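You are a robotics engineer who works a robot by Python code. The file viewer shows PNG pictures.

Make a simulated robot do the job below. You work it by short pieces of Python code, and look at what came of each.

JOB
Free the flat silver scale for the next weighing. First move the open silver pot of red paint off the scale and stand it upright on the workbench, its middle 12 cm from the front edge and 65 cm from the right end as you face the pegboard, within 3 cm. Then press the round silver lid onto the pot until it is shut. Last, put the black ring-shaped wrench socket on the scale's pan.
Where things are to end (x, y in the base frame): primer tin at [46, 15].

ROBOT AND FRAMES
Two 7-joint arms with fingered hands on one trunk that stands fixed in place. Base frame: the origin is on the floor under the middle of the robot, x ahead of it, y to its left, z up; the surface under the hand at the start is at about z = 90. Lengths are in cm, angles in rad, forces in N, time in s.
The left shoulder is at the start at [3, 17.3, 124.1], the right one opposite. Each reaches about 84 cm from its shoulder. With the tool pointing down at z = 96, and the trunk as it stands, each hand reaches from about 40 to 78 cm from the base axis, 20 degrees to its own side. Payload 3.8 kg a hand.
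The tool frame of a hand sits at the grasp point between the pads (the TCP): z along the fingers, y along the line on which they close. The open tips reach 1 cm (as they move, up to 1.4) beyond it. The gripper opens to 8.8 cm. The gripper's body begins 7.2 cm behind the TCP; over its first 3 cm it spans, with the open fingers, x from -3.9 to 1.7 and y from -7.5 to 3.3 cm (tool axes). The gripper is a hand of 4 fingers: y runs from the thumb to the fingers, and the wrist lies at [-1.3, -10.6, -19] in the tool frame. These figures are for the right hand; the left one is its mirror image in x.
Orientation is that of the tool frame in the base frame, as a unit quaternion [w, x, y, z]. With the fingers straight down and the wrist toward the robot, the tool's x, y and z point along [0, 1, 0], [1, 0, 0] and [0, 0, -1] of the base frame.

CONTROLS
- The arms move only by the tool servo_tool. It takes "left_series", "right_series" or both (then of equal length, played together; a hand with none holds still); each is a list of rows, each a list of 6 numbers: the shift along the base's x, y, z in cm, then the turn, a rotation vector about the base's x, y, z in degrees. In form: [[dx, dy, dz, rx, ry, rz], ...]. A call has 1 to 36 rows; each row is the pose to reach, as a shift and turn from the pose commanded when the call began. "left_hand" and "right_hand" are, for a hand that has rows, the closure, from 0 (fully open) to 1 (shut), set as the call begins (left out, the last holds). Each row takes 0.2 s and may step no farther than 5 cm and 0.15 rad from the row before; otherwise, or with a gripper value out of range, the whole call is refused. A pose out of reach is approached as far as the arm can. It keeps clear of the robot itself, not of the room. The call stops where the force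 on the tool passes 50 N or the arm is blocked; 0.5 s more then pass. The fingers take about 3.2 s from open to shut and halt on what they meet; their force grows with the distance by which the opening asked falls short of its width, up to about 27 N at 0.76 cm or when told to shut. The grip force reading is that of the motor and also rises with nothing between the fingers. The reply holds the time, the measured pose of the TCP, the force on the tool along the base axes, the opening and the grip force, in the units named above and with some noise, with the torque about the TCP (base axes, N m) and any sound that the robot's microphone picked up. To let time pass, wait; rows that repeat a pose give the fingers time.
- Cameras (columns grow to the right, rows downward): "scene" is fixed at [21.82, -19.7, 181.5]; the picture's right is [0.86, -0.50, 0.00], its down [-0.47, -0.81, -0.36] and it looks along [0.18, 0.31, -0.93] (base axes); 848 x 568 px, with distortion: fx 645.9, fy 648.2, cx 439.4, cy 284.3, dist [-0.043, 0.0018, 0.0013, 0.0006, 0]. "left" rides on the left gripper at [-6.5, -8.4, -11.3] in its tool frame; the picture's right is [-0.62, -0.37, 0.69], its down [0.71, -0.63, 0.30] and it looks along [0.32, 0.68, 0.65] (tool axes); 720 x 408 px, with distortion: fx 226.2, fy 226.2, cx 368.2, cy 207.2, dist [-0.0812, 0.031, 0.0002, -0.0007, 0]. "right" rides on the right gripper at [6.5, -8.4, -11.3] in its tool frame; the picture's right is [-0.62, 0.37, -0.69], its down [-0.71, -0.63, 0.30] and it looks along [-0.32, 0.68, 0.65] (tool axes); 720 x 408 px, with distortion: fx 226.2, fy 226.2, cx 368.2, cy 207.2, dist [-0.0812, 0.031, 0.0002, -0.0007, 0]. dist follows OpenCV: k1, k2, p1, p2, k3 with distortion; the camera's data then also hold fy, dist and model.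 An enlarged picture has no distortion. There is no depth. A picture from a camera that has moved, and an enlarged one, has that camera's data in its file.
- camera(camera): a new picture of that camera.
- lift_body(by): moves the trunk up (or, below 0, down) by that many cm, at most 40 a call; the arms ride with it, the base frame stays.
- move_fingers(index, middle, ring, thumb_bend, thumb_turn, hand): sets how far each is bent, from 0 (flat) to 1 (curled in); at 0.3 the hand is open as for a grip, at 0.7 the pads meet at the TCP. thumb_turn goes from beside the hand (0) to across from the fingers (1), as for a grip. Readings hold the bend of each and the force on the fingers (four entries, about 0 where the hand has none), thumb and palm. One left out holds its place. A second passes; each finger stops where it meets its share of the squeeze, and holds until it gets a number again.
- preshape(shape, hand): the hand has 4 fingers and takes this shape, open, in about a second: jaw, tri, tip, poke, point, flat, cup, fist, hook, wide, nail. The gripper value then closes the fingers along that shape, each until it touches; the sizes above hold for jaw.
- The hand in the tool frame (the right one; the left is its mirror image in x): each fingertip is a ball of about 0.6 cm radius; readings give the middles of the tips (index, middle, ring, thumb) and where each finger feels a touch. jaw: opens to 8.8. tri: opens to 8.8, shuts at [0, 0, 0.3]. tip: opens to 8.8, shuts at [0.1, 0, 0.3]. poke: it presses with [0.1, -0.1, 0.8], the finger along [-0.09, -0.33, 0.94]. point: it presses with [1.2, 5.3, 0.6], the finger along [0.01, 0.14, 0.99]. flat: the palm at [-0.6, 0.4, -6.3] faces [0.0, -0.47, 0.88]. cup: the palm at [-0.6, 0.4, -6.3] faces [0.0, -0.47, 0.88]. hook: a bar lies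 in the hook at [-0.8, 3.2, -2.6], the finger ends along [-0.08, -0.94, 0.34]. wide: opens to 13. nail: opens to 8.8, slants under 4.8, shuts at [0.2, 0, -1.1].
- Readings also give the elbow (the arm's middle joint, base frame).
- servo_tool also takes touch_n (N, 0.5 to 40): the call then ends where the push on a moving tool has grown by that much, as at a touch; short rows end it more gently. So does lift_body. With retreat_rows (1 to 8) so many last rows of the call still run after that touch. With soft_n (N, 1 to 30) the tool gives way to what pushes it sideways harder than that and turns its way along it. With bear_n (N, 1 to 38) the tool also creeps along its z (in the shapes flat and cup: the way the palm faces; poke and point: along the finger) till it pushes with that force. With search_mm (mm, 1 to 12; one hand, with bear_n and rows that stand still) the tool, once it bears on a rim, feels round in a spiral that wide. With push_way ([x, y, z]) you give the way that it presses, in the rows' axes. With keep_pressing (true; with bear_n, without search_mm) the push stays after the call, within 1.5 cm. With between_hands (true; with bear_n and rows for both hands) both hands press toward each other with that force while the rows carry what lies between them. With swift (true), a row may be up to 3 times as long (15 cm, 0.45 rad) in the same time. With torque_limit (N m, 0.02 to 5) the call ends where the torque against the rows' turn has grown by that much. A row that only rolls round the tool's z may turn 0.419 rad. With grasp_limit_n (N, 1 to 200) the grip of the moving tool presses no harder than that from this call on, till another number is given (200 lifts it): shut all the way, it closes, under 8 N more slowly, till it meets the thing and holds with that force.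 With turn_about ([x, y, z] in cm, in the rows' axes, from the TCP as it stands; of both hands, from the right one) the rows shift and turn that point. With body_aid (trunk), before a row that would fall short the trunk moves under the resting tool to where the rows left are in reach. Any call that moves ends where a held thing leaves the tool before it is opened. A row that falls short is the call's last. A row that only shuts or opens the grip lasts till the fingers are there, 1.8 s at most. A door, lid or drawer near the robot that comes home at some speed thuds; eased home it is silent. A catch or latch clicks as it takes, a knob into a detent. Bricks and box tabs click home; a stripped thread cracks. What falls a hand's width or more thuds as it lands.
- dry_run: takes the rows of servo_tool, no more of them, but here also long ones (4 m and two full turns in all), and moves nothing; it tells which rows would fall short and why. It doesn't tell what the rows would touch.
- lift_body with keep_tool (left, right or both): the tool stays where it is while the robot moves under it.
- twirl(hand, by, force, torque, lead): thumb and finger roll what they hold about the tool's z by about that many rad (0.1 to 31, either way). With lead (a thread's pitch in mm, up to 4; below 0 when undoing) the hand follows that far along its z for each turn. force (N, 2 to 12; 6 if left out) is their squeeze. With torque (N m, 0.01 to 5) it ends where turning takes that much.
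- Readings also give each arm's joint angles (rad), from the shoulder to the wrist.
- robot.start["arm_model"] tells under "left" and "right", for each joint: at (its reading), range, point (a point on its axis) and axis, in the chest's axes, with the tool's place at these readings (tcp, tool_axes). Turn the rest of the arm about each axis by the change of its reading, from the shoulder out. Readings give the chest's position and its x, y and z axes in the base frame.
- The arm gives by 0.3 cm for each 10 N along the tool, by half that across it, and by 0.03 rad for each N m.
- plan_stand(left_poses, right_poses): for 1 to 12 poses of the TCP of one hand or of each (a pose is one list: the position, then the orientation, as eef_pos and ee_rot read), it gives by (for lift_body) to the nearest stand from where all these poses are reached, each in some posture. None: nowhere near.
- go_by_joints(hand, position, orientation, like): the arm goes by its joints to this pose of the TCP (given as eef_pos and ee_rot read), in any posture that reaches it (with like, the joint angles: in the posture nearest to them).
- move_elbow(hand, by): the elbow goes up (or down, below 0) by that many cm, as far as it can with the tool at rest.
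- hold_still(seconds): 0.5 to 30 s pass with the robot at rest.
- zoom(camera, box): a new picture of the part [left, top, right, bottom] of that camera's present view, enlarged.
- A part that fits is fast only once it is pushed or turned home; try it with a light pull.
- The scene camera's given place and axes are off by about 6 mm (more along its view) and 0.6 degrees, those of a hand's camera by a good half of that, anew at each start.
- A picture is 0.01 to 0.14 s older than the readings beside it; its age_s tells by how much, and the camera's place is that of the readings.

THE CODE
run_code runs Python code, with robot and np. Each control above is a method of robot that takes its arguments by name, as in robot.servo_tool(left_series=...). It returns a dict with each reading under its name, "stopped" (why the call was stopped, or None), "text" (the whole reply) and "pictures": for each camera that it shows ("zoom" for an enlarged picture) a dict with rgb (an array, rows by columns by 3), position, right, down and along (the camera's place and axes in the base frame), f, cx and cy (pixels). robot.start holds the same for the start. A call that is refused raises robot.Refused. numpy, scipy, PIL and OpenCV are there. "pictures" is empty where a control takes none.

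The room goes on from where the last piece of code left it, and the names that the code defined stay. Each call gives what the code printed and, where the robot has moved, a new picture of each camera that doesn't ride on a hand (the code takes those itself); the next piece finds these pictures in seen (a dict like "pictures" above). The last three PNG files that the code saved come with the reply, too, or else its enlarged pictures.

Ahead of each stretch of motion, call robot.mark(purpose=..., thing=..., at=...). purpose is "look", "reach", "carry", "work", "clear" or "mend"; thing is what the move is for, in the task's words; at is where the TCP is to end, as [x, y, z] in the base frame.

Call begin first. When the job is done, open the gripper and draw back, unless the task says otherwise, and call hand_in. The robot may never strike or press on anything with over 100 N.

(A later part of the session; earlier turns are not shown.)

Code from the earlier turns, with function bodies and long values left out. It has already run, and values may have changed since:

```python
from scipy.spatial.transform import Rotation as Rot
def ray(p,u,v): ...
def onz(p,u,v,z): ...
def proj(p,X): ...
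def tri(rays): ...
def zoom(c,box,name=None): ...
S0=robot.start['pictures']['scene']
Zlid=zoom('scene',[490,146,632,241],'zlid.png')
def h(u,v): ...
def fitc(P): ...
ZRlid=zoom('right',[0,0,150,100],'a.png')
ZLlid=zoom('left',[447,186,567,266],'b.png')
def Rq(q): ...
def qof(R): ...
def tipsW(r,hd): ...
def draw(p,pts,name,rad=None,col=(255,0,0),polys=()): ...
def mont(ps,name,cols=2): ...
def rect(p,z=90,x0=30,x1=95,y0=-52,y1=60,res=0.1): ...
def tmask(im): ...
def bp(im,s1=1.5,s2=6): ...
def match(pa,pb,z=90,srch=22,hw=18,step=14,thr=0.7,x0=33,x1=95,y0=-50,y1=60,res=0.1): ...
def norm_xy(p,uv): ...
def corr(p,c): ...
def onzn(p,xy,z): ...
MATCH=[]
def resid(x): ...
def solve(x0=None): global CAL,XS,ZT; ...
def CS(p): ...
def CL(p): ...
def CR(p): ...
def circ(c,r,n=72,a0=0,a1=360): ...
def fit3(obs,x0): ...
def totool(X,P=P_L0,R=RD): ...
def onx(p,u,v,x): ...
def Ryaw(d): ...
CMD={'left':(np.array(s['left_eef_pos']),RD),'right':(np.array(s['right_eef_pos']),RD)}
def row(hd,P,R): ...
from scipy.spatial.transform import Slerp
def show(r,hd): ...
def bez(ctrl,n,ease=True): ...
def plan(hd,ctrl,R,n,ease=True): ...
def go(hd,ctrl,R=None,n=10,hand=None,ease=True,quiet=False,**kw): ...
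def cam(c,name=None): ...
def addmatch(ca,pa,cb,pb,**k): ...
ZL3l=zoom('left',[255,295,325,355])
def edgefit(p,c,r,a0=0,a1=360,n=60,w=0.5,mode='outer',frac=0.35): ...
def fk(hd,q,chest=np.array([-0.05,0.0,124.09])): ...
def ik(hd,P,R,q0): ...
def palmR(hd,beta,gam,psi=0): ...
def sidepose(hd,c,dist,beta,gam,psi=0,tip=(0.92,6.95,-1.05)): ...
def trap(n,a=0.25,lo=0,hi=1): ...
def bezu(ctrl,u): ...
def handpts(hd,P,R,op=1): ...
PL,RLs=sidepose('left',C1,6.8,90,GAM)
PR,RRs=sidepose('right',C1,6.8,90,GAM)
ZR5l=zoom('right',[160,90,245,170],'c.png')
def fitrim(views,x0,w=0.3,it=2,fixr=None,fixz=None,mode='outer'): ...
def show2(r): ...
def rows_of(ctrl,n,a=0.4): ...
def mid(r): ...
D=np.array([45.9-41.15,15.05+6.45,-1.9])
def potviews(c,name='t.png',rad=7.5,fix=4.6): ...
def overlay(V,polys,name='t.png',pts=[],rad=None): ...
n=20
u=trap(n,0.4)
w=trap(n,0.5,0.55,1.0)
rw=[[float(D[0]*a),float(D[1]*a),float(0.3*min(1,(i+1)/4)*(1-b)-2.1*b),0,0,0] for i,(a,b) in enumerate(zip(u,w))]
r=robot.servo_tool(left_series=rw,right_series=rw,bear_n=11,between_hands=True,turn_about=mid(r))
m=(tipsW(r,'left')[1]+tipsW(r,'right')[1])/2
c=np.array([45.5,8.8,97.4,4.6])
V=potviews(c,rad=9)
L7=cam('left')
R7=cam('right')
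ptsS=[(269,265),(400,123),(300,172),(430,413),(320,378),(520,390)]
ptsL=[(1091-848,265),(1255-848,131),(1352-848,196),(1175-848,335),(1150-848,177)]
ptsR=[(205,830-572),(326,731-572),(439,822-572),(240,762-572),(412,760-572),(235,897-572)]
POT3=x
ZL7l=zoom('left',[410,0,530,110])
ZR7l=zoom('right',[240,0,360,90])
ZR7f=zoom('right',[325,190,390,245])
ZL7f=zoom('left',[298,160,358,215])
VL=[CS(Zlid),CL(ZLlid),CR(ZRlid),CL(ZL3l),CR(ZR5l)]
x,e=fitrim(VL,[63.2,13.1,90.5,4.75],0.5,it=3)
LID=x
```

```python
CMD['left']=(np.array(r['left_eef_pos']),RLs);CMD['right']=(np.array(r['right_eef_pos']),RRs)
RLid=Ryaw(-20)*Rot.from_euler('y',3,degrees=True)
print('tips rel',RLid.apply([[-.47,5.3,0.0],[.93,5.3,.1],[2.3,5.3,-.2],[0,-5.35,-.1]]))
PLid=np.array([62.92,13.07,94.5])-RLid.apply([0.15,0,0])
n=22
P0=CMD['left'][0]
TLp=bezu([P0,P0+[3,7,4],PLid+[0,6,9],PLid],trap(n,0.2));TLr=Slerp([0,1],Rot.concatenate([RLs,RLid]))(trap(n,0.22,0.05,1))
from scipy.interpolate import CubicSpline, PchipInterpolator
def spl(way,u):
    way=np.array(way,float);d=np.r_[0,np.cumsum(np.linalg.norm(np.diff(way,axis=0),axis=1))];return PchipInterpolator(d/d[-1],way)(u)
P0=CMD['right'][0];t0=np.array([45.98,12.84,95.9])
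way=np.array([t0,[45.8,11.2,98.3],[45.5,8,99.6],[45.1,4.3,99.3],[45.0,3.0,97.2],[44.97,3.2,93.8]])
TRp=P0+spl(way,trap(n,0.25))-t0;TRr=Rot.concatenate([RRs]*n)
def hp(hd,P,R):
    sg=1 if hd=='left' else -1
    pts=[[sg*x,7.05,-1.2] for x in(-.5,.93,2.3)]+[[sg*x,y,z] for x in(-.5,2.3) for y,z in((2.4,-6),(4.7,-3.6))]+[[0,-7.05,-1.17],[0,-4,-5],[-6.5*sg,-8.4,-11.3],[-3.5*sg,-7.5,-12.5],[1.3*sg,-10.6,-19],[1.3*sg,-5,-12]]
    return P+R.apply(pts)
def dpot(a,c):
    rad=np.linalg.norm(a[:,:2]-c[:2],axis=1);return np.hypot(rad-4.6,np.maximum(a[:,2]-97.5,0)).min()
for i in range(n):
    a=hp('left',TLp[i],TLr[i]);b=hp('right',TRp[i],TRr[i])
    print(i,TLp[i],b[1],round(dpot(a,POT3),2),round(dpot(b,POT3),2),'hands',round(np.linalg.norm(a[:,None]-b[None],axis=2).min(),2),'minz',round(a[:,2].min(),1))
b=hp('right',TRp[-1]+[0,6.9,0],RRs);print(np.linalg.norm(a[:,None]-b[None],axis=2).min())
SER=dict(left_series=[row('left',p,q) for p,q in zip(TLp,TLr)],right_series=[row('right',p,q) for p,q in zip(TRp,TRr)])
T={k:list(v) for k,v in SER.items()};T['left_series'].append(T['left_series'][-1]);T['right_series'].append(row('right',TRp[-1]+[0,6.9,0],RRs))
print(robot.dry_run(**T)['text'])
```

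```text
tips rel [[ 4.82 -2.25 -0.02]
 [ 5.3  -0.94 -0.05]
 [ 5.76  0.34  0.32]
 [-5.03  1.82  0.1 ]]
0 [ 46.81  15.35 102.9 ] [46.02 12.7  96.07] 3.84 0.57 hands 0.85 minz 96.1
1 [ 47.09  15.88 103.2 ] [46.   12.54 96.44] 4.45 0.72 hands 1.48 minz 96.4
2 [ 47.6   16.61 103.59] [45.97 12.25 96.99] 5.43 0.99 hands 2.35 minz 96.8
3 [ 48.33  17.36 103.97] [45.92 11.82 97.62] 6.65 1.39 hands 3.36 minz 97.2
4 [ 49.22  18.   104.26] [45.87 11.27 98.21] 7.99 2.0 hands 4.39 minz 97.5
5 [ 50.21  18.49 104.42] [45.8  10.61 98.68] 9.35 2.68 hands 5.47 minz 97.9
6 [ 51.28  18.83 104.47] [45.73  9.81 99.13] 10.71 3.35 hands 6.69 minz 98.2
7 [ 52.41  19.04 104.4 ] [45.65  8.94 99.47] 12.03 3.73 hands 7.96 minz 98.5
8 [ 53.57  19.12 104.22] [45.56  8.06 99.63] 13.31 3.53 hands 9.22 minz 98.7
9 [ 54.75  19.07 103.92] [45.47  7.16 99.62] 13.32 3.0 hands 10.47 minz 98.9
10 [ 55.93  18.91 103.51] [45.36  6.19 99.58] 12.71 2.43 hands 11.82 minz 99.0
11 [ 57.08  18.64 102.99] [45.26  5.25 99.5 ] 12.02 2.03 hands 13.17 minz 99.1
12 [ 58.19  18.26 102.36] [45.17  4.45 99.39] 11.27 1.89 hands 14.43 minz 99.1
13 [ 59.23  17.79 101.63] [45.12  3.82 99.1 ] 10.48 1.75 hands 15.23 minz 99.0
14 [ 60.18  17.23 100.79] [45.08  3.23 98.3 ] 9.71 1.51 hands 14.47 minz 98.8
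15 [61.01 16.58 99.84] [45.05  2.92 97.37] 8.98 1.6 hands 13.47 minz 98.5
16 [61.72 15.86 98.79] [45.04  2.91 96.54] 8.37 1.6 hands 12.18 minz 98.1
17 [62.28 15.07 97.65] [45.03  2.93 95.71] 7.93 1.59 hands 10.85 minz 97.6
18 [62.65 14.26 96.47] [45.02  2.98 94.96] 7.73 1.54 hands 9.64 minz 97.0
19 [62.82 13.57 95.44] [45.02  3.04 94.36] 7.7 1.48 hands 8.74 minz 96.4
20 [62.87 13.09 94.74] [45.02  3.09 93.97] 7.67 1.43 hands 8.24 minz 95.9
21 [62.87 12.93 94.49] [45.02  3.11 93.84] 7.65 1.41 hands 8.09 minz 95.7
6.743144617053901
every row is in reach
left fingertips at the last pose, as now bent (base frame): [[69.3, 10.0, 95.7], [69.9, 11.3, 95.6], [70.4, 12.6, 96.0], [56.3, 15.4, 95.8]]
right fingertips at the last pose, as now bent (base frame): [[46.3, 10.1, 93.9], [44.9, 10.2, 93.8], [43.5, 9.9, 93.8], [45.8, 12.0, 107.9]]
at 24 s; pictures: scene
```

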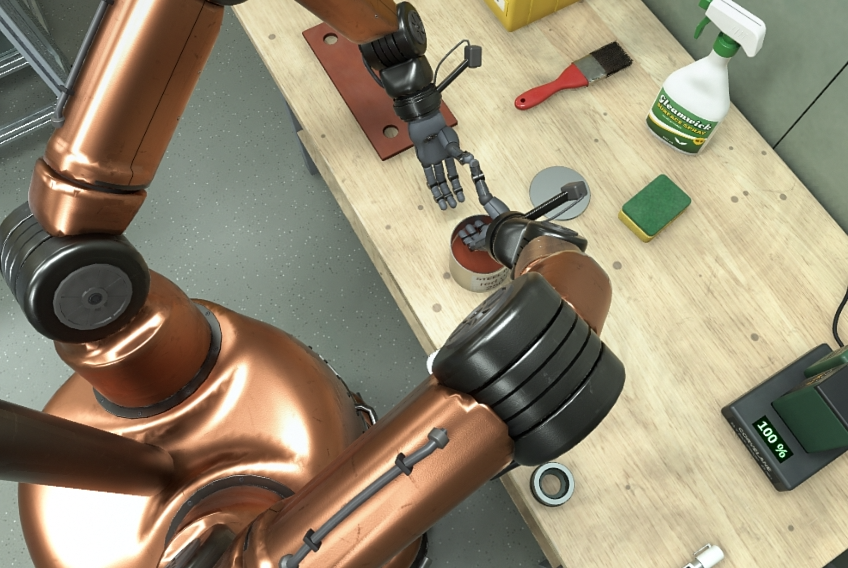

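```python
robot.mark(purpose='mend',thing='open silver pot of red paint',at=[float(a) for a in TRp[-1]])
r=robot.servo_tool(**SER,left_hand=0.15);show2(r)
if not r['stopped']: CMD['left']=(TLp[-1],RLid);CMD['right']=(TRp[-1],RRs)
V=potviews(POT3);x,e=fitrim([V[0],V[2]],POT3,0.4,fixr=4.6);print(x,e);overlay([V[0],V[2],cam('left')],[circ(x,x[3])])
```

```text
t 28.9 stopped None
left
  eef_pos=[62.98, 13.03, 94.46]
  ee_rot=[-0.016, 0.819, 0.573, 0.022]
  ft_force=[-0.6, -0.3, -0.2]
  mean force=None
  width=10.93
  bend=[0.22, 0.22, 0.21, 0.0, 1.0]
  finger forces=[0.0, 0.0, 0.0, 0.0, 0.0, 0.0]
  tips [[68.53, 10.54, 94.81], [69.04, 11.72, 94.86], [69.45, 13.03, 95.28], [57.27, 15.1, 94.94]]
right
  eef_pos=[45.75, 5.44, 100.76]
  ee_rot=[-0.656, 0.755, -0.002, 0.0]
  ft_force=[0.4, -0.3, 0.0]
  mean force=None
  width=13.01
  bend=[0.13, 0.15, 0.12, 0.0, 1.0]
  finger forces=[0.0, 0.0, 0.0, 0.1, 0.0, 0.0]
  tips [[46.21, 3.2, 93.88], [44.78, 3.36, 93.88], [43.41, 3.07, 93.86], [45.82, 5.17, 107.89]]

[45.7   9.13 97.67  4.6 ] 0.012893802204539284
code5:17: RuntimeWarning: invalid value encountered in cast
  cv2.polylines(im,[np.round(proj(p,pl)*16).astype(np.int32)],True,(0,255,0),1,cv2.LINE_AA,4)
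at 29 s; pictures: scene, t.png
```

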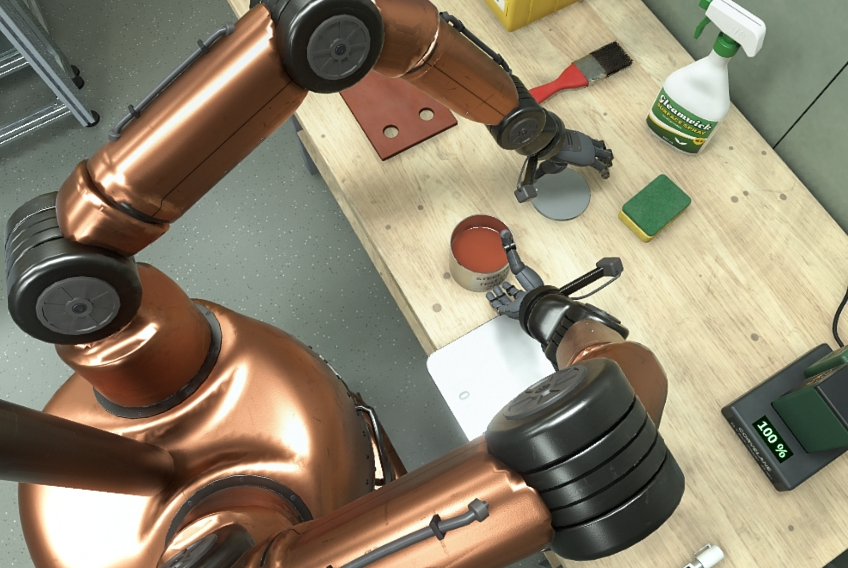

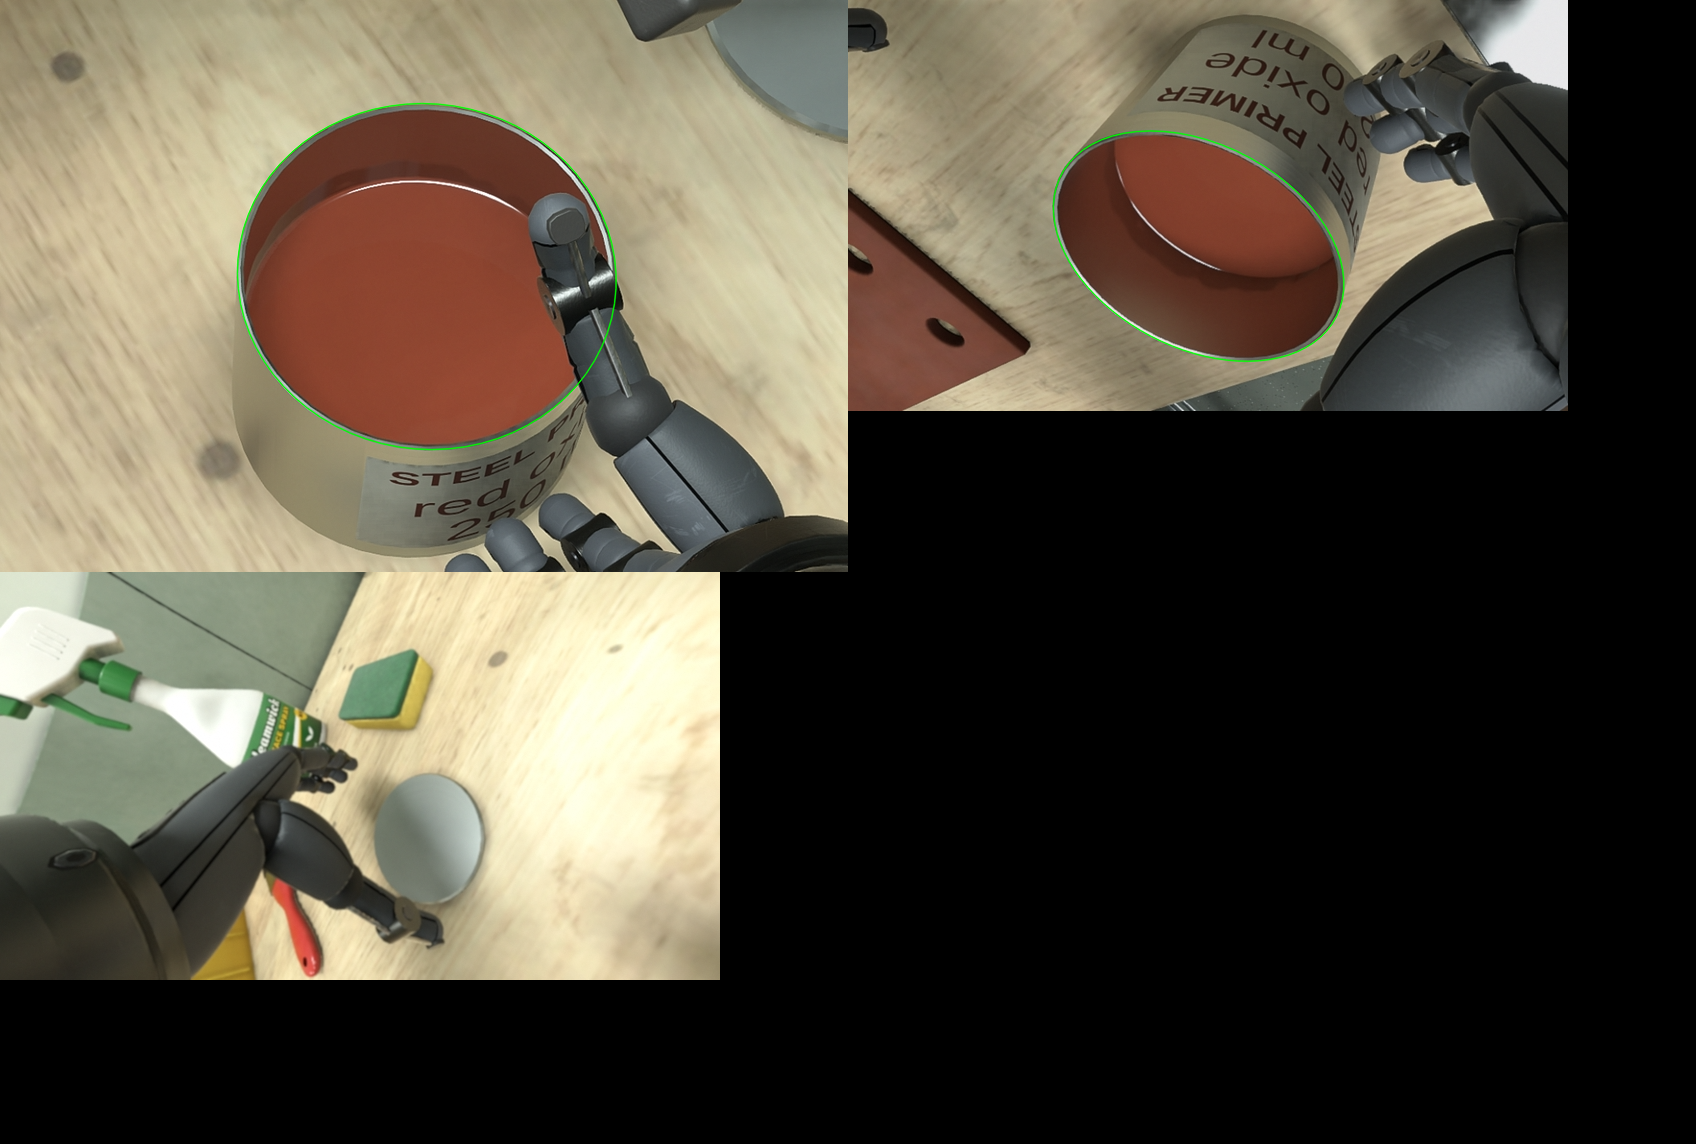

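```python
P=CMD['right'][0]+[0,6.7,-0.3]
robot.mark(purpose='carry',thing='open silver pot of red paint',at=[float(a) for a in P])
r=go('right',[P],n=11)
c=np.array([45.9,15.05,97.55,4.6]);V=potviews(c);x,e=fitrim([V[0],V[2]],c,0.6,fixr=4.6,fixz=97.55);print(x,e);overlay([V[0],V[2]],[circ(x,x[3])])
```

```text
t 31.3 stopped None
  eef_pos [45.77, 12.03, 100.27]
  ee_rot [-0.656, 0.755, -0.002, -0.001]
  ft_force [-0.5, -0.8, 0.3]
  moment [-0.09, 0.01, -0.01]
  width 13.0
  grasp_force 0.1
  bend [0.12, 0.15, 0.12, 0.0, 1.0]
  finger forces [0.6, 0.6, 0.1, 0.0, 0.1, 0.0]
  fingertips [[0.48, 7.12, -1.26], [-0.95, 7.11, -1.1], [-2.31, 7.17, -1.39], [0.05, -7.02, -1.26]]
  elbow [32.2, -16.97, 138.16]
 * right_touch [[0.51, 7.0, -0.83], [-0.64, 7.38, -0.47], None, None]
 * right joints allow a turn about the tool's z of [2.269, -0.175]
[46.18 14.87 97.55  4.6 ] 0.01718441740739296
at 31 s; pictures: scene, t.png
```

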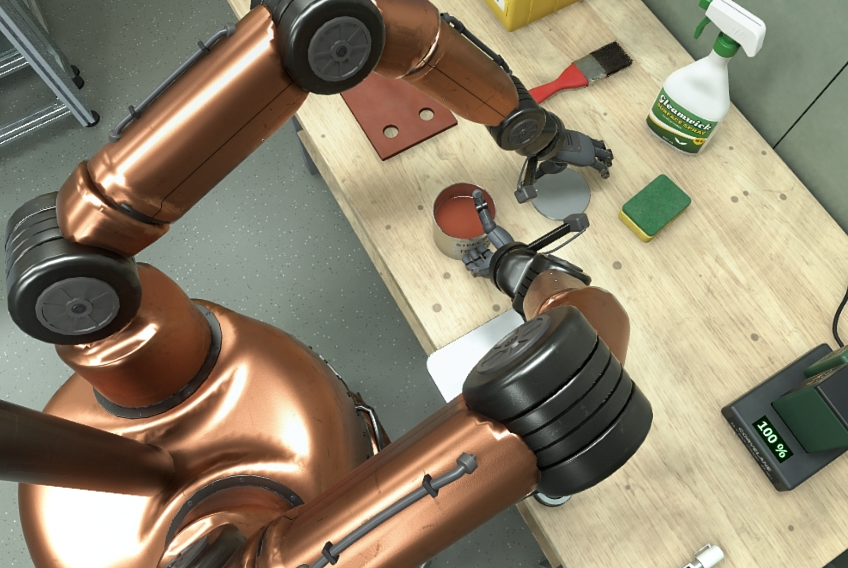

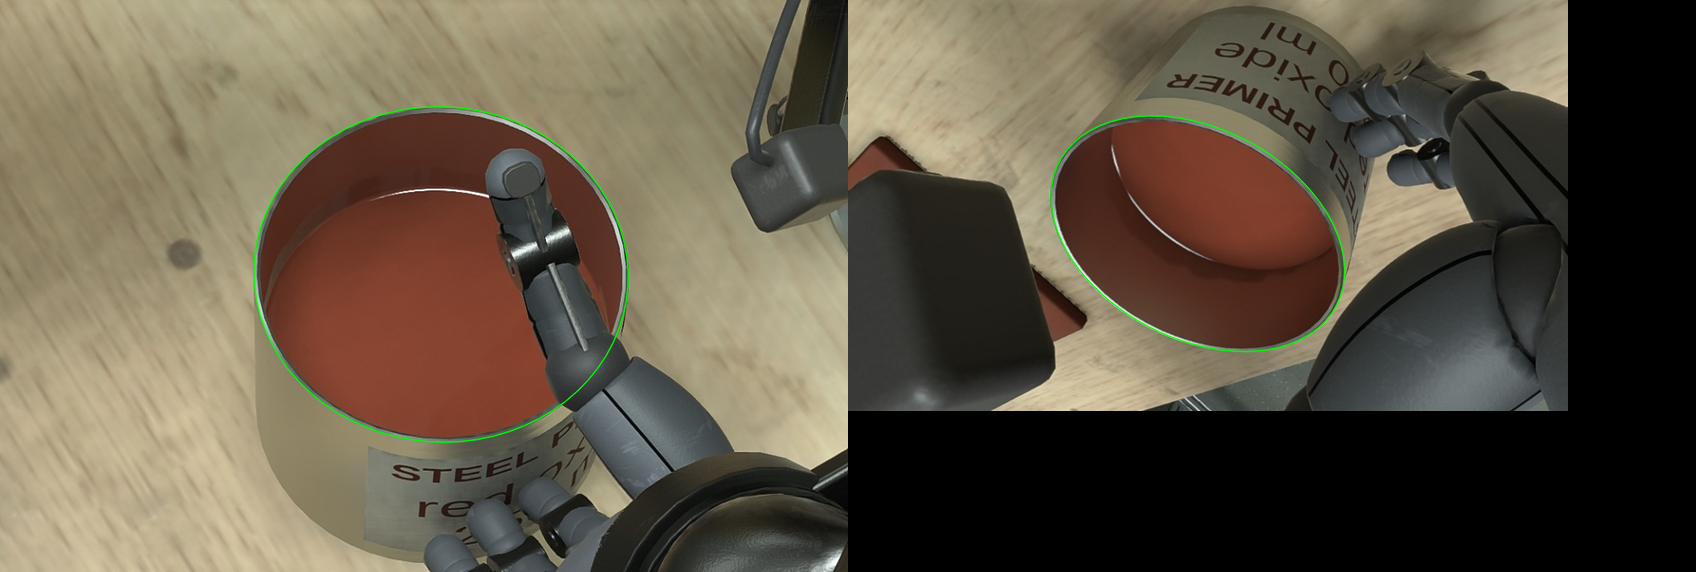

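```python
P=CMD['right'][0]+[-1.5,-17,3]
robot.mark(purpose='clear',thing='open silver pot of red paint',at=[float(a) for a in P])
r=go('right',[CMD['right'][0]+[0,-6,2.5],P],n=9,quiet=True);show2(r)
L8=cam('left');ZL8=zoom('left',[350,185,510,345])
n0=len(MATCH);addmatch('scene',S0,'left',L8)
ca,pa,xa,cb,pb,xb=MATCH[-1];print('table offset scene-left',np.median((onzn(CS(pa),xa,ZT)-onzn(CL(pb),xb,ZT)),0))
v=CL(ZL8)
e=edgefit(v,LID,4.8,-170,130,60,0.5,'outer')
for z in(90.2,90.4,90.6,90.8): print(z,fitc(onzn(v,norm_xy(v,e),z)))
Zp=zoom('scene',[395,170,537,265]);POT4,e_=fitrim([CS(Zp)],[46.18,14.87,97.55,4.6],0.3,fixz=97.55);print(POT4,e_)
R8=cam('right');uv=proj(CR(R8),[62.9,13,92.5])[0];ZR8=zoom('right',[int(uv[0]-70),max(0,int(uv[1]-50)),int(uv[0]+70),int(uv[1]+50)])
overlay([v,CS(Zp),CR(ZR8),CR(R8)],[circ(LID,LID[3])])
```

```text
t 33.6 stopped None
left
  eef_pos=[63.01, 12.99, 94.5]
  ee_rot=[-0.016, 0.819, 0.573, 0.022]
  ft_force=[-0.5, -0.3, -0.2]
  mean force=None
  width=10.93
  bend=[0.22, 0.22, 0.21, 0.0, 1.0]
  finger forces=[0.0, 0.1, 0.0, 0.0, 0.0, 0.0]
  tips [[68.56, 10.5, 94.85], [69.07, 11.68, 94.9], [69.48, 12.99, 95.32], [57.3, 15.06, 94.98]]
right
  eef_pos=[44.27, -4.92, 103.38]
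  ee_rot=[-0.656, 0.755, -0.003, 0.0]
  ft_force=[0.6, 0.9, -0.3]
  mean force=None
  width=13.0
  bend=[0.14, 0.15, 0.12, 0.0, 1.0]
  finger forces=[0.0, 0.0, 0.0, 0.1, 0.0, 0.0]
  tips [[44.66, -7.21, 96.59], [43.28, -7.0, 96.5], [41.92, -7.29, 96.48], [44.35, -5.19, 110.51]]

scene left 134
table offset scene-left [ 0.11 -0.08  0.  ]
90.2 (array([63.08, 13.15]), np.float64(4.982058675229621), np.float64(0.18227134513804197))
90.4 (array([62.95, 13.1 ]), np.float64(4.915237372110588), np.float64(0.17982665116767835))
90.6 (array([62.82, 13.05]), np.float64(4.848416068991862), np.float64(0.17738195719731403))
90.8 (array([62.69, 12.99]), np.float64(4.781594765872937), np.float64(0.17493726322695077))
[46.15 14.83 97.55  4.62] 0.011232252315163116
at 34 s; pictures: scene, t.png
```

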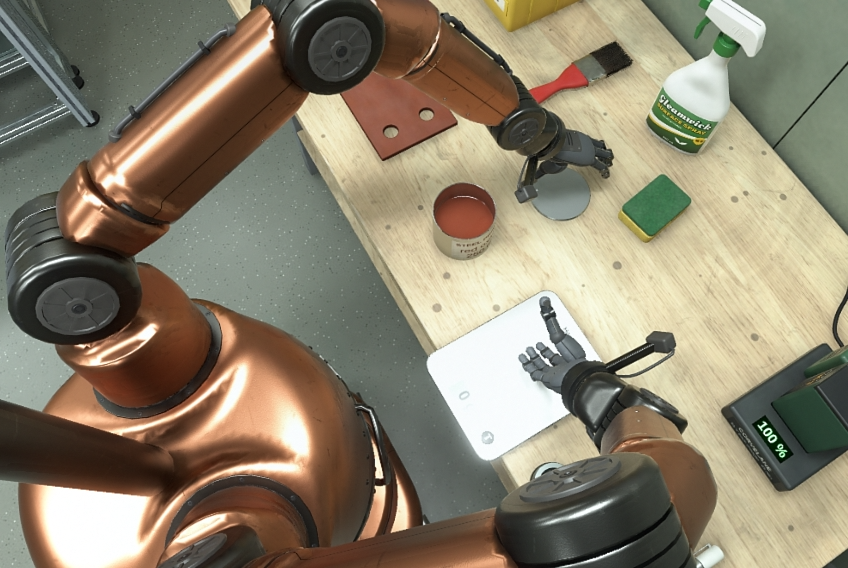

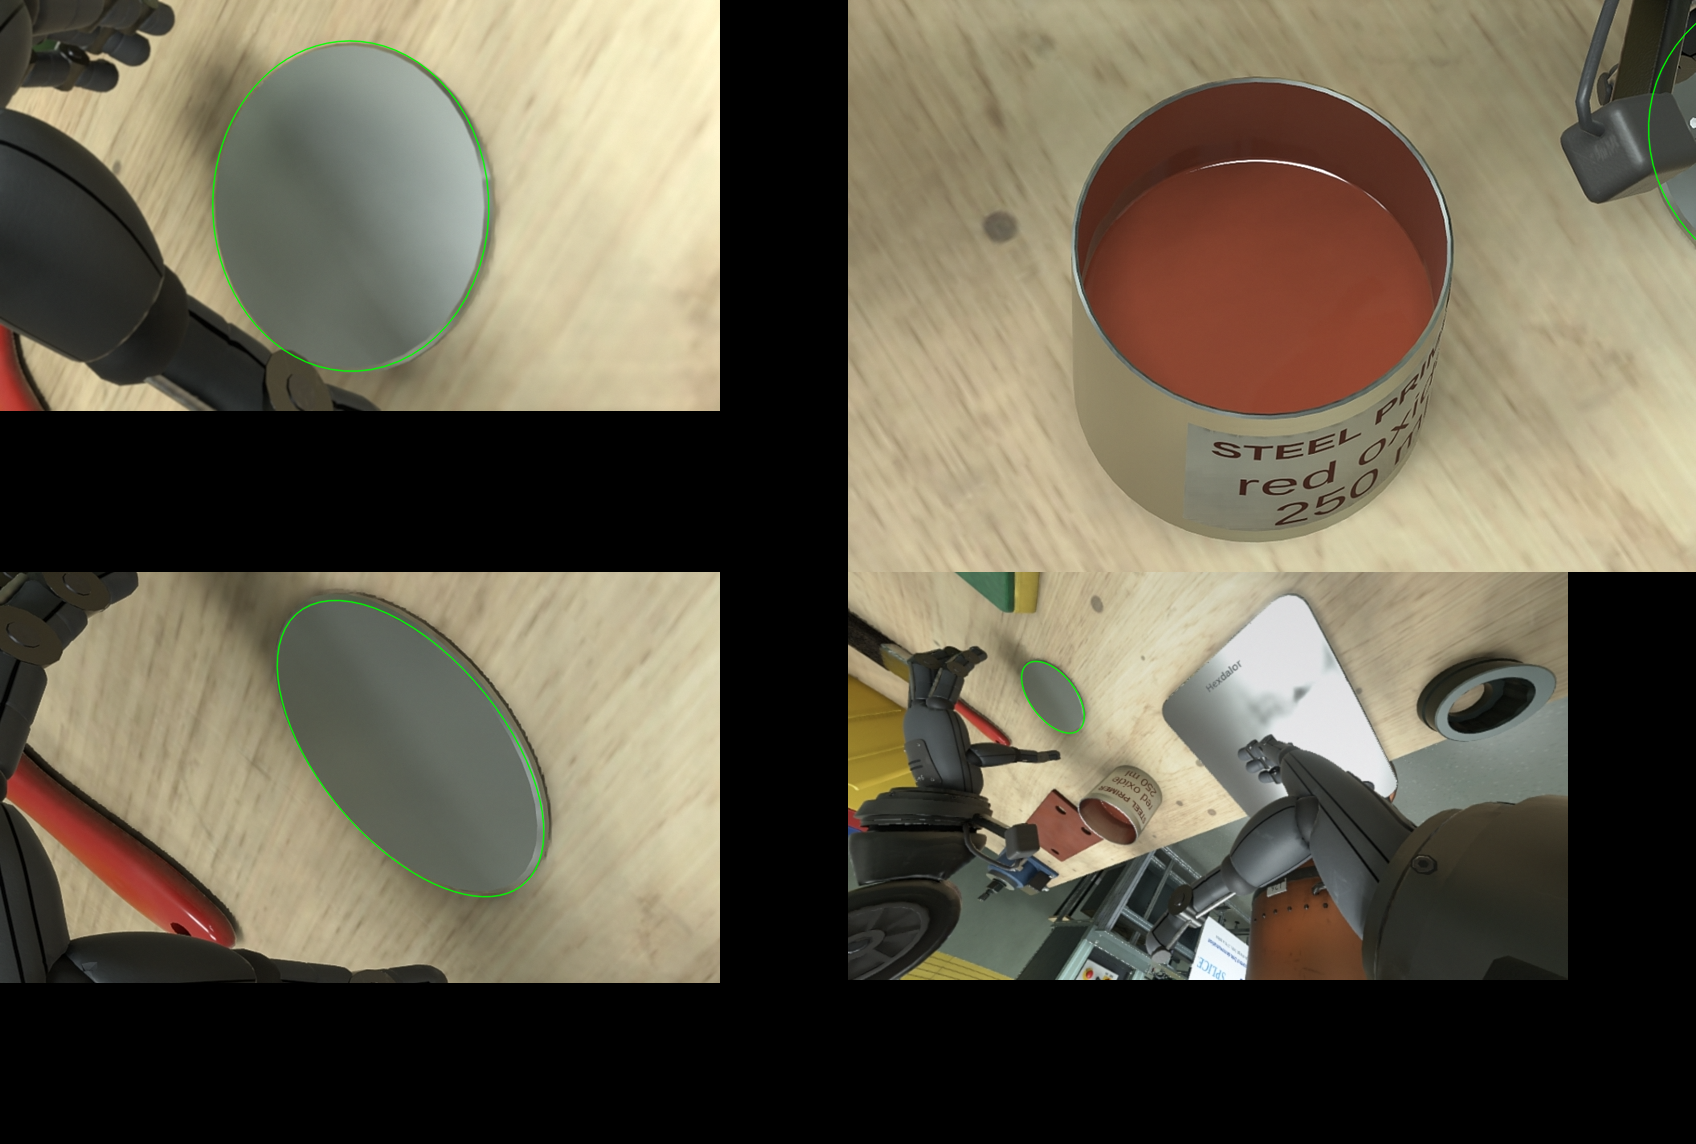

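```python
P=CMD['left'][0].copy()+[-0.08,0,0];P[2]=90.9
robot.mark(purpose='reach',thing='round silver lid',at=[float(P[0]),float(P[1]),90.35])
r=go('left',[P],n=5,hand=0.2,grasp_limit_n=6,quiet=True);print(r['left_eef_pos'],r['left_width'],r['left_finger forces'],tipsW(r,'left'))
if max(r['left_finger forces'])<0.4:
    r=go('left',[P-[0,0,0.8]],n=8,ease=False,touch_n=1.2);print(tipsW(r,'left'))
def lidviews(c,rad=7.5):
    V=[]
    for cn,C in(('scene',CS),('left',CL),('right',CR)):
        p=C(cam(cn));uv=proj(p,np.r_[circ(c,rad,12),circ(np.array(c[:3])+[0,0,1.5],5.5,12)])
        H,W=p['rgb'].shape[:2];b=[max(0,uv[:,0].min()),max(0,uv[:,1].min()),min(W,uv[:,0].max()),min(H,uv[:,1].max())]
        V.append(C(zoom(cn,[int(a) for a in b])))
    return V
V=lidviews(LID,6.5);overlay(V,[])
```

```text
[62.77, 13.02, 90.84] 10.2 [0.0, 0.1, 0.0, 0.0, 0.0, 0.0] [[67.93 10.62 90.95]
 [68.57 11.91 91.02]
 [69.02 13.12 91.36]
 [57.3  14.91 91.16]]
t 36.7 stopped stopped in row 6 (left hand): the force on the tool changed by as much as was asked; the commanded pose now lies on the row's line, as far along as the tool got
  eef_pos [62.85, 12.98, 90.4]
  ee_rot [-0.016, 0.819, 0.573, 0.022]
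  ft_force [0.2, -0.5, -0.5]
  moment [-0.02, -0.02, 0.02]
  width 10.2
  grasp_force 0.0
  bend [0.25, 0.25, 0.24, 0.03, 0.98]
  finger forces [0.0, 0.0, 0.0, 0.0, 0.0, 0.1]
  fingertips [[-0.48, 5.67, -0.16], [0.95, 5.83, -0.15], [2.26, 5.84, -0.42], [-0.08, -5.79, -0.3]]
  elbow [34.08, 21.09, 132.17]
 * left joints allow a turn about the tool's z of [1.047, -1.92]
 * stopped in row 6 (left hand) the force on the tool changed by as much as was asked; the commanded pose now lies on the row's line, as far along as the tool got
[[68.01 10.58 90.53]
 [68.65 11.87 90.6 ]
 [69.1  13.08 90.94]
 [57.38 14.87 90.7 ]]
at 37 s; pictures: scene, t.png
```

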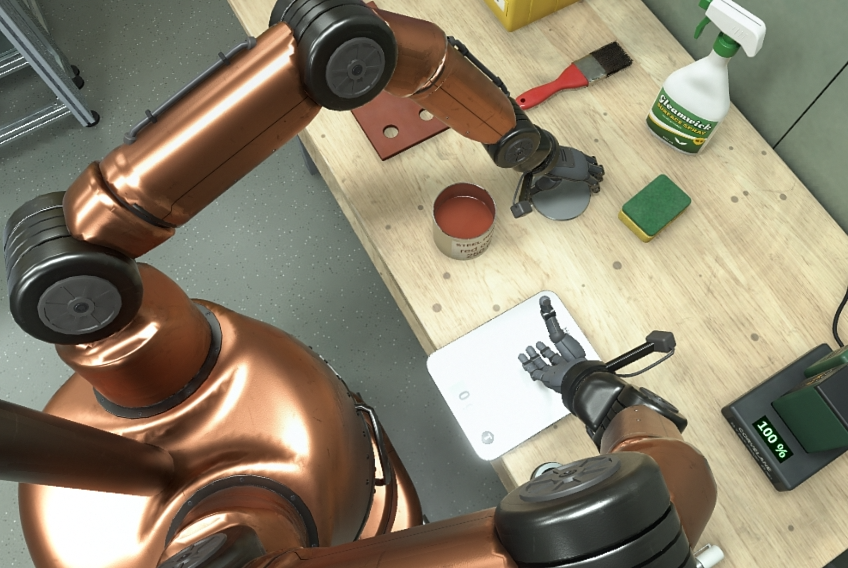

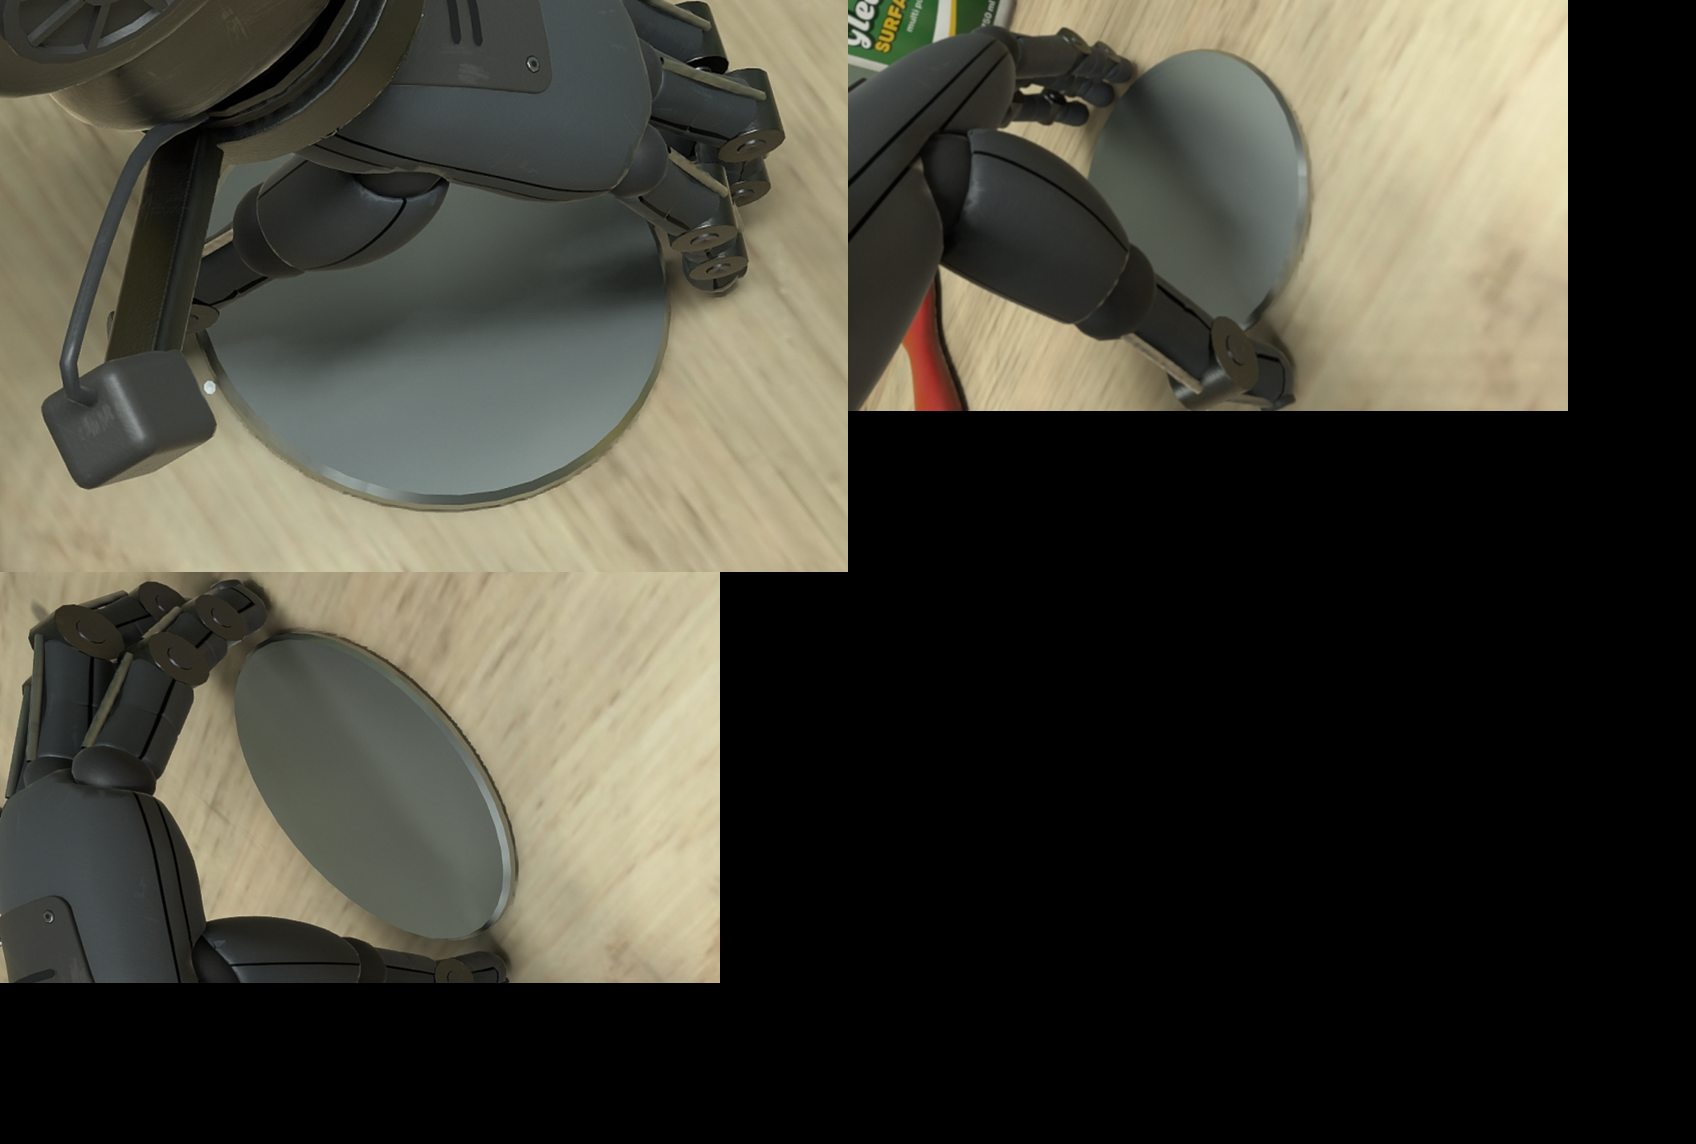

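```python
r=robot.move_fingers(index=0.34,middle=0.34,thumb_bend=0.36,hand='left');show(r,'left');print(tipsW(r,'left'))
V=lidviews(LID,6.5);overlay(V,[])
```

```text
t 38.0 stopped None
  eef_pos [62.82, 13.01, 90.59]
  ee_rot [-0.016, 0.819, 0.573, 0.022]
  ft_force [-0.3, 0.1, 1.8]
  moment [0.01, -0.09, 0.02]
  width 9.31
  grasp_force 1.3
  bend [0.27, 0.27, 0.24, 0.2, 1.0]
  finger forces [0.3, 1.6, 0.0, 0.0, 0.4, 0.0]
  fingertips [[-0.61, 5.51, -0.08], [0.93, 5.57, -0.01], [2.26, 5.84, -0.42], [0.56, -5.17, 0.0]]
  elbow [34.0, 21.1, 132.63]
 * left_mean force [0.22, -0.18, 1.38]
 * left_touch [None, [0.61, 5.81, 0.61], None, [0.47, -5.0, 0.49]]
 * right_mean force [-0.08, 0.18, 0.1]
[[67.79 10.55 90.63]
 [68.37 11.97 90.65]
 [69.07 13.11 91.13]
 [58.15 15.31 90.63]]
at 38 s; pictures: scene, t.png
```

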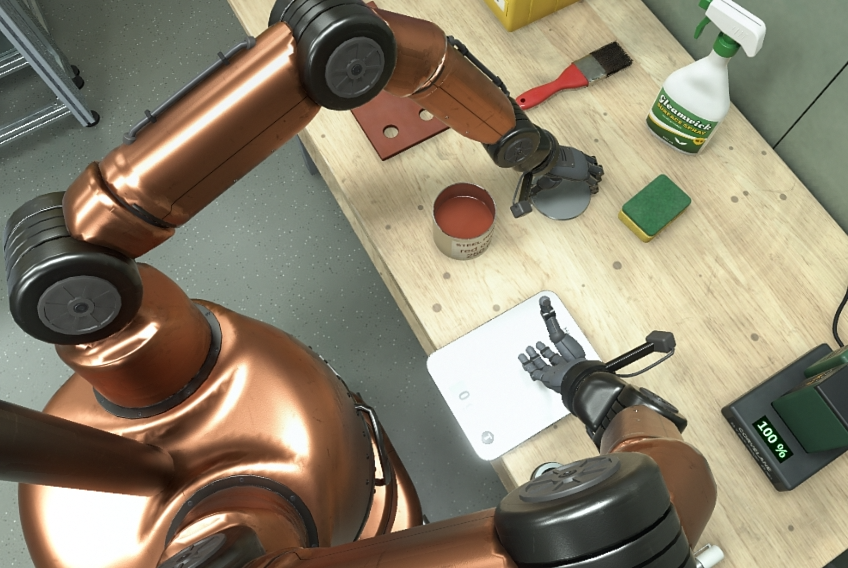

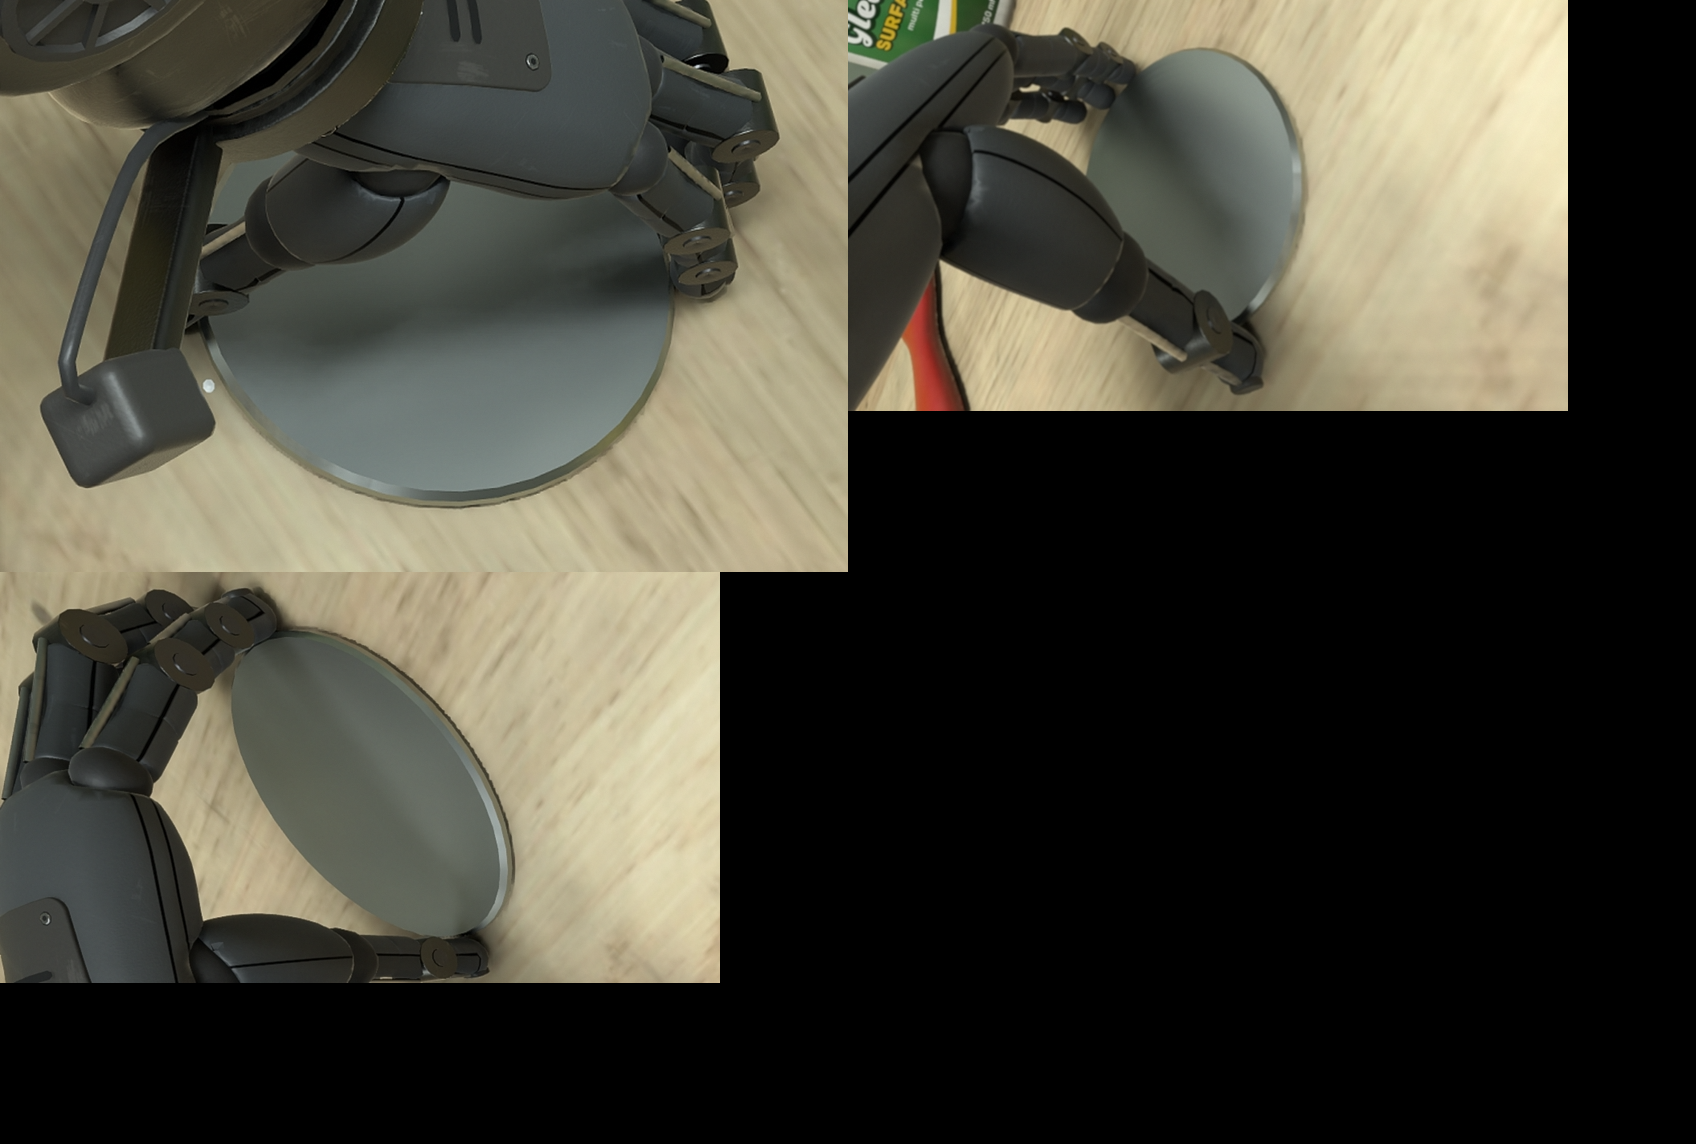

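```python
r=robot.servo_tool(left_series=[[0,0,-0.1,0,0,0]]*3);show(r,'left');print(tipsW(r,'left'))
```

```text
t 38.7 stopped None
  eef_pos [62.9, 13.02, 90.36]
  ee_rot [-0.014, 0.819, 0.573, 0.024]
  ft_force [-1.3, 0.6, 4.3]
  moment [-0.06, -0.19, -0.03]
  width 9.32
  grasp_force 2.4
  bend [0.28, 0.27, 0.24, 0.15, 1.0]
  finger forces [0.2, 3.9, 0.1, 0.0, 0.5, 0.1]
  fingertips [[-0.55, 5.42, -0.08], [0.93, 5.57, -0.01], [2.26, 5.84, -0.42], [0.62, -5.31, -0.11]]
  elbow [34.27, 21.26, 132.45]
 * left_mean force [-0.49, -0.1, 4.1]
 * left_touch [None, [0.56, 5.82, 0.66], None, [0.51, -5.13, 0.33]]
 * right_mean force [-0.36, 0.24, 0.26]
 * left joints allow a turn about the tool's z of [1.047, -1.92]
[[67.8  10.64 90.43]
 [68.45 11.98 90.45]
 [69.15 13.12 90.93]
 [58.12 15.42 90.48]]
at 39 s; pictures: scene
```

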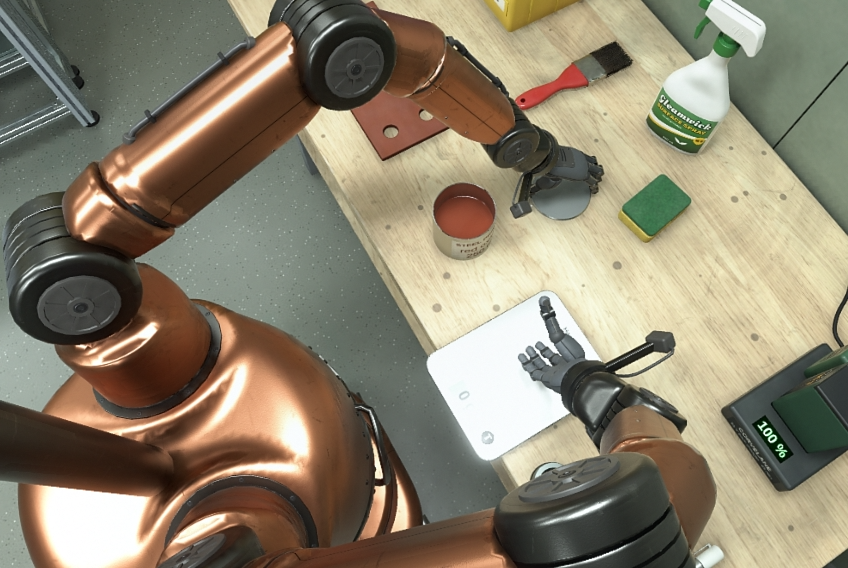

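```python
r=robot.servo_tool(left_series=[[0]*6]*3,left_hand=0.42,grasp_limit_n=6,bear_n=3);show(r,'left');print(tipsW(r,'left'))
V=lidviews(LID,6.5);overlay(V,[])
```

```text
t 40.0 stopped None
  eef_pos [62.73, 12.99, 90.75]
  ee_rot [-0.016, 0.819, 0.574, 0.022]
  ft_force [0.3, -0.3, 4.4]
  moment [-0.04, -0.09, 0.02]
  width 8.93
  grasp_force 6.1
  bend [0.27, 0.28, 0.32, 0.31, 0.99]
  finger forces [4.0, 1.5, 0.4, 0.1, 5.1, 0.0]
  fingertips [[-0.59, 5.29, 0.12], [0.96, 5.26, 0.17], [2.28, 4.84, 0.05], [0.32, -5.1, 0.16]]
  elbow [34.07, 21.23, 132.74]
 * left_mean force [0.32, 0.12, 4.7]
 * left_touch [[-0.51, 4.93, 0.25], [0.73, 5.25, 0.58], [2.09, 4.46, 0.3], [0.2, -4.67, 0.21]]
 * right_mean force [-0.13, 0.31, -0.06]
 * left joints allow a turn about the tool's z of [1.047, -1.92]
[[67.5  10.64 90.59]
 [68.   12.11 90.63]
 [68.06 13.48 90.82]
 [58.05 15.04 90.61]]
at 40 s; pictures: scene, t.png
```

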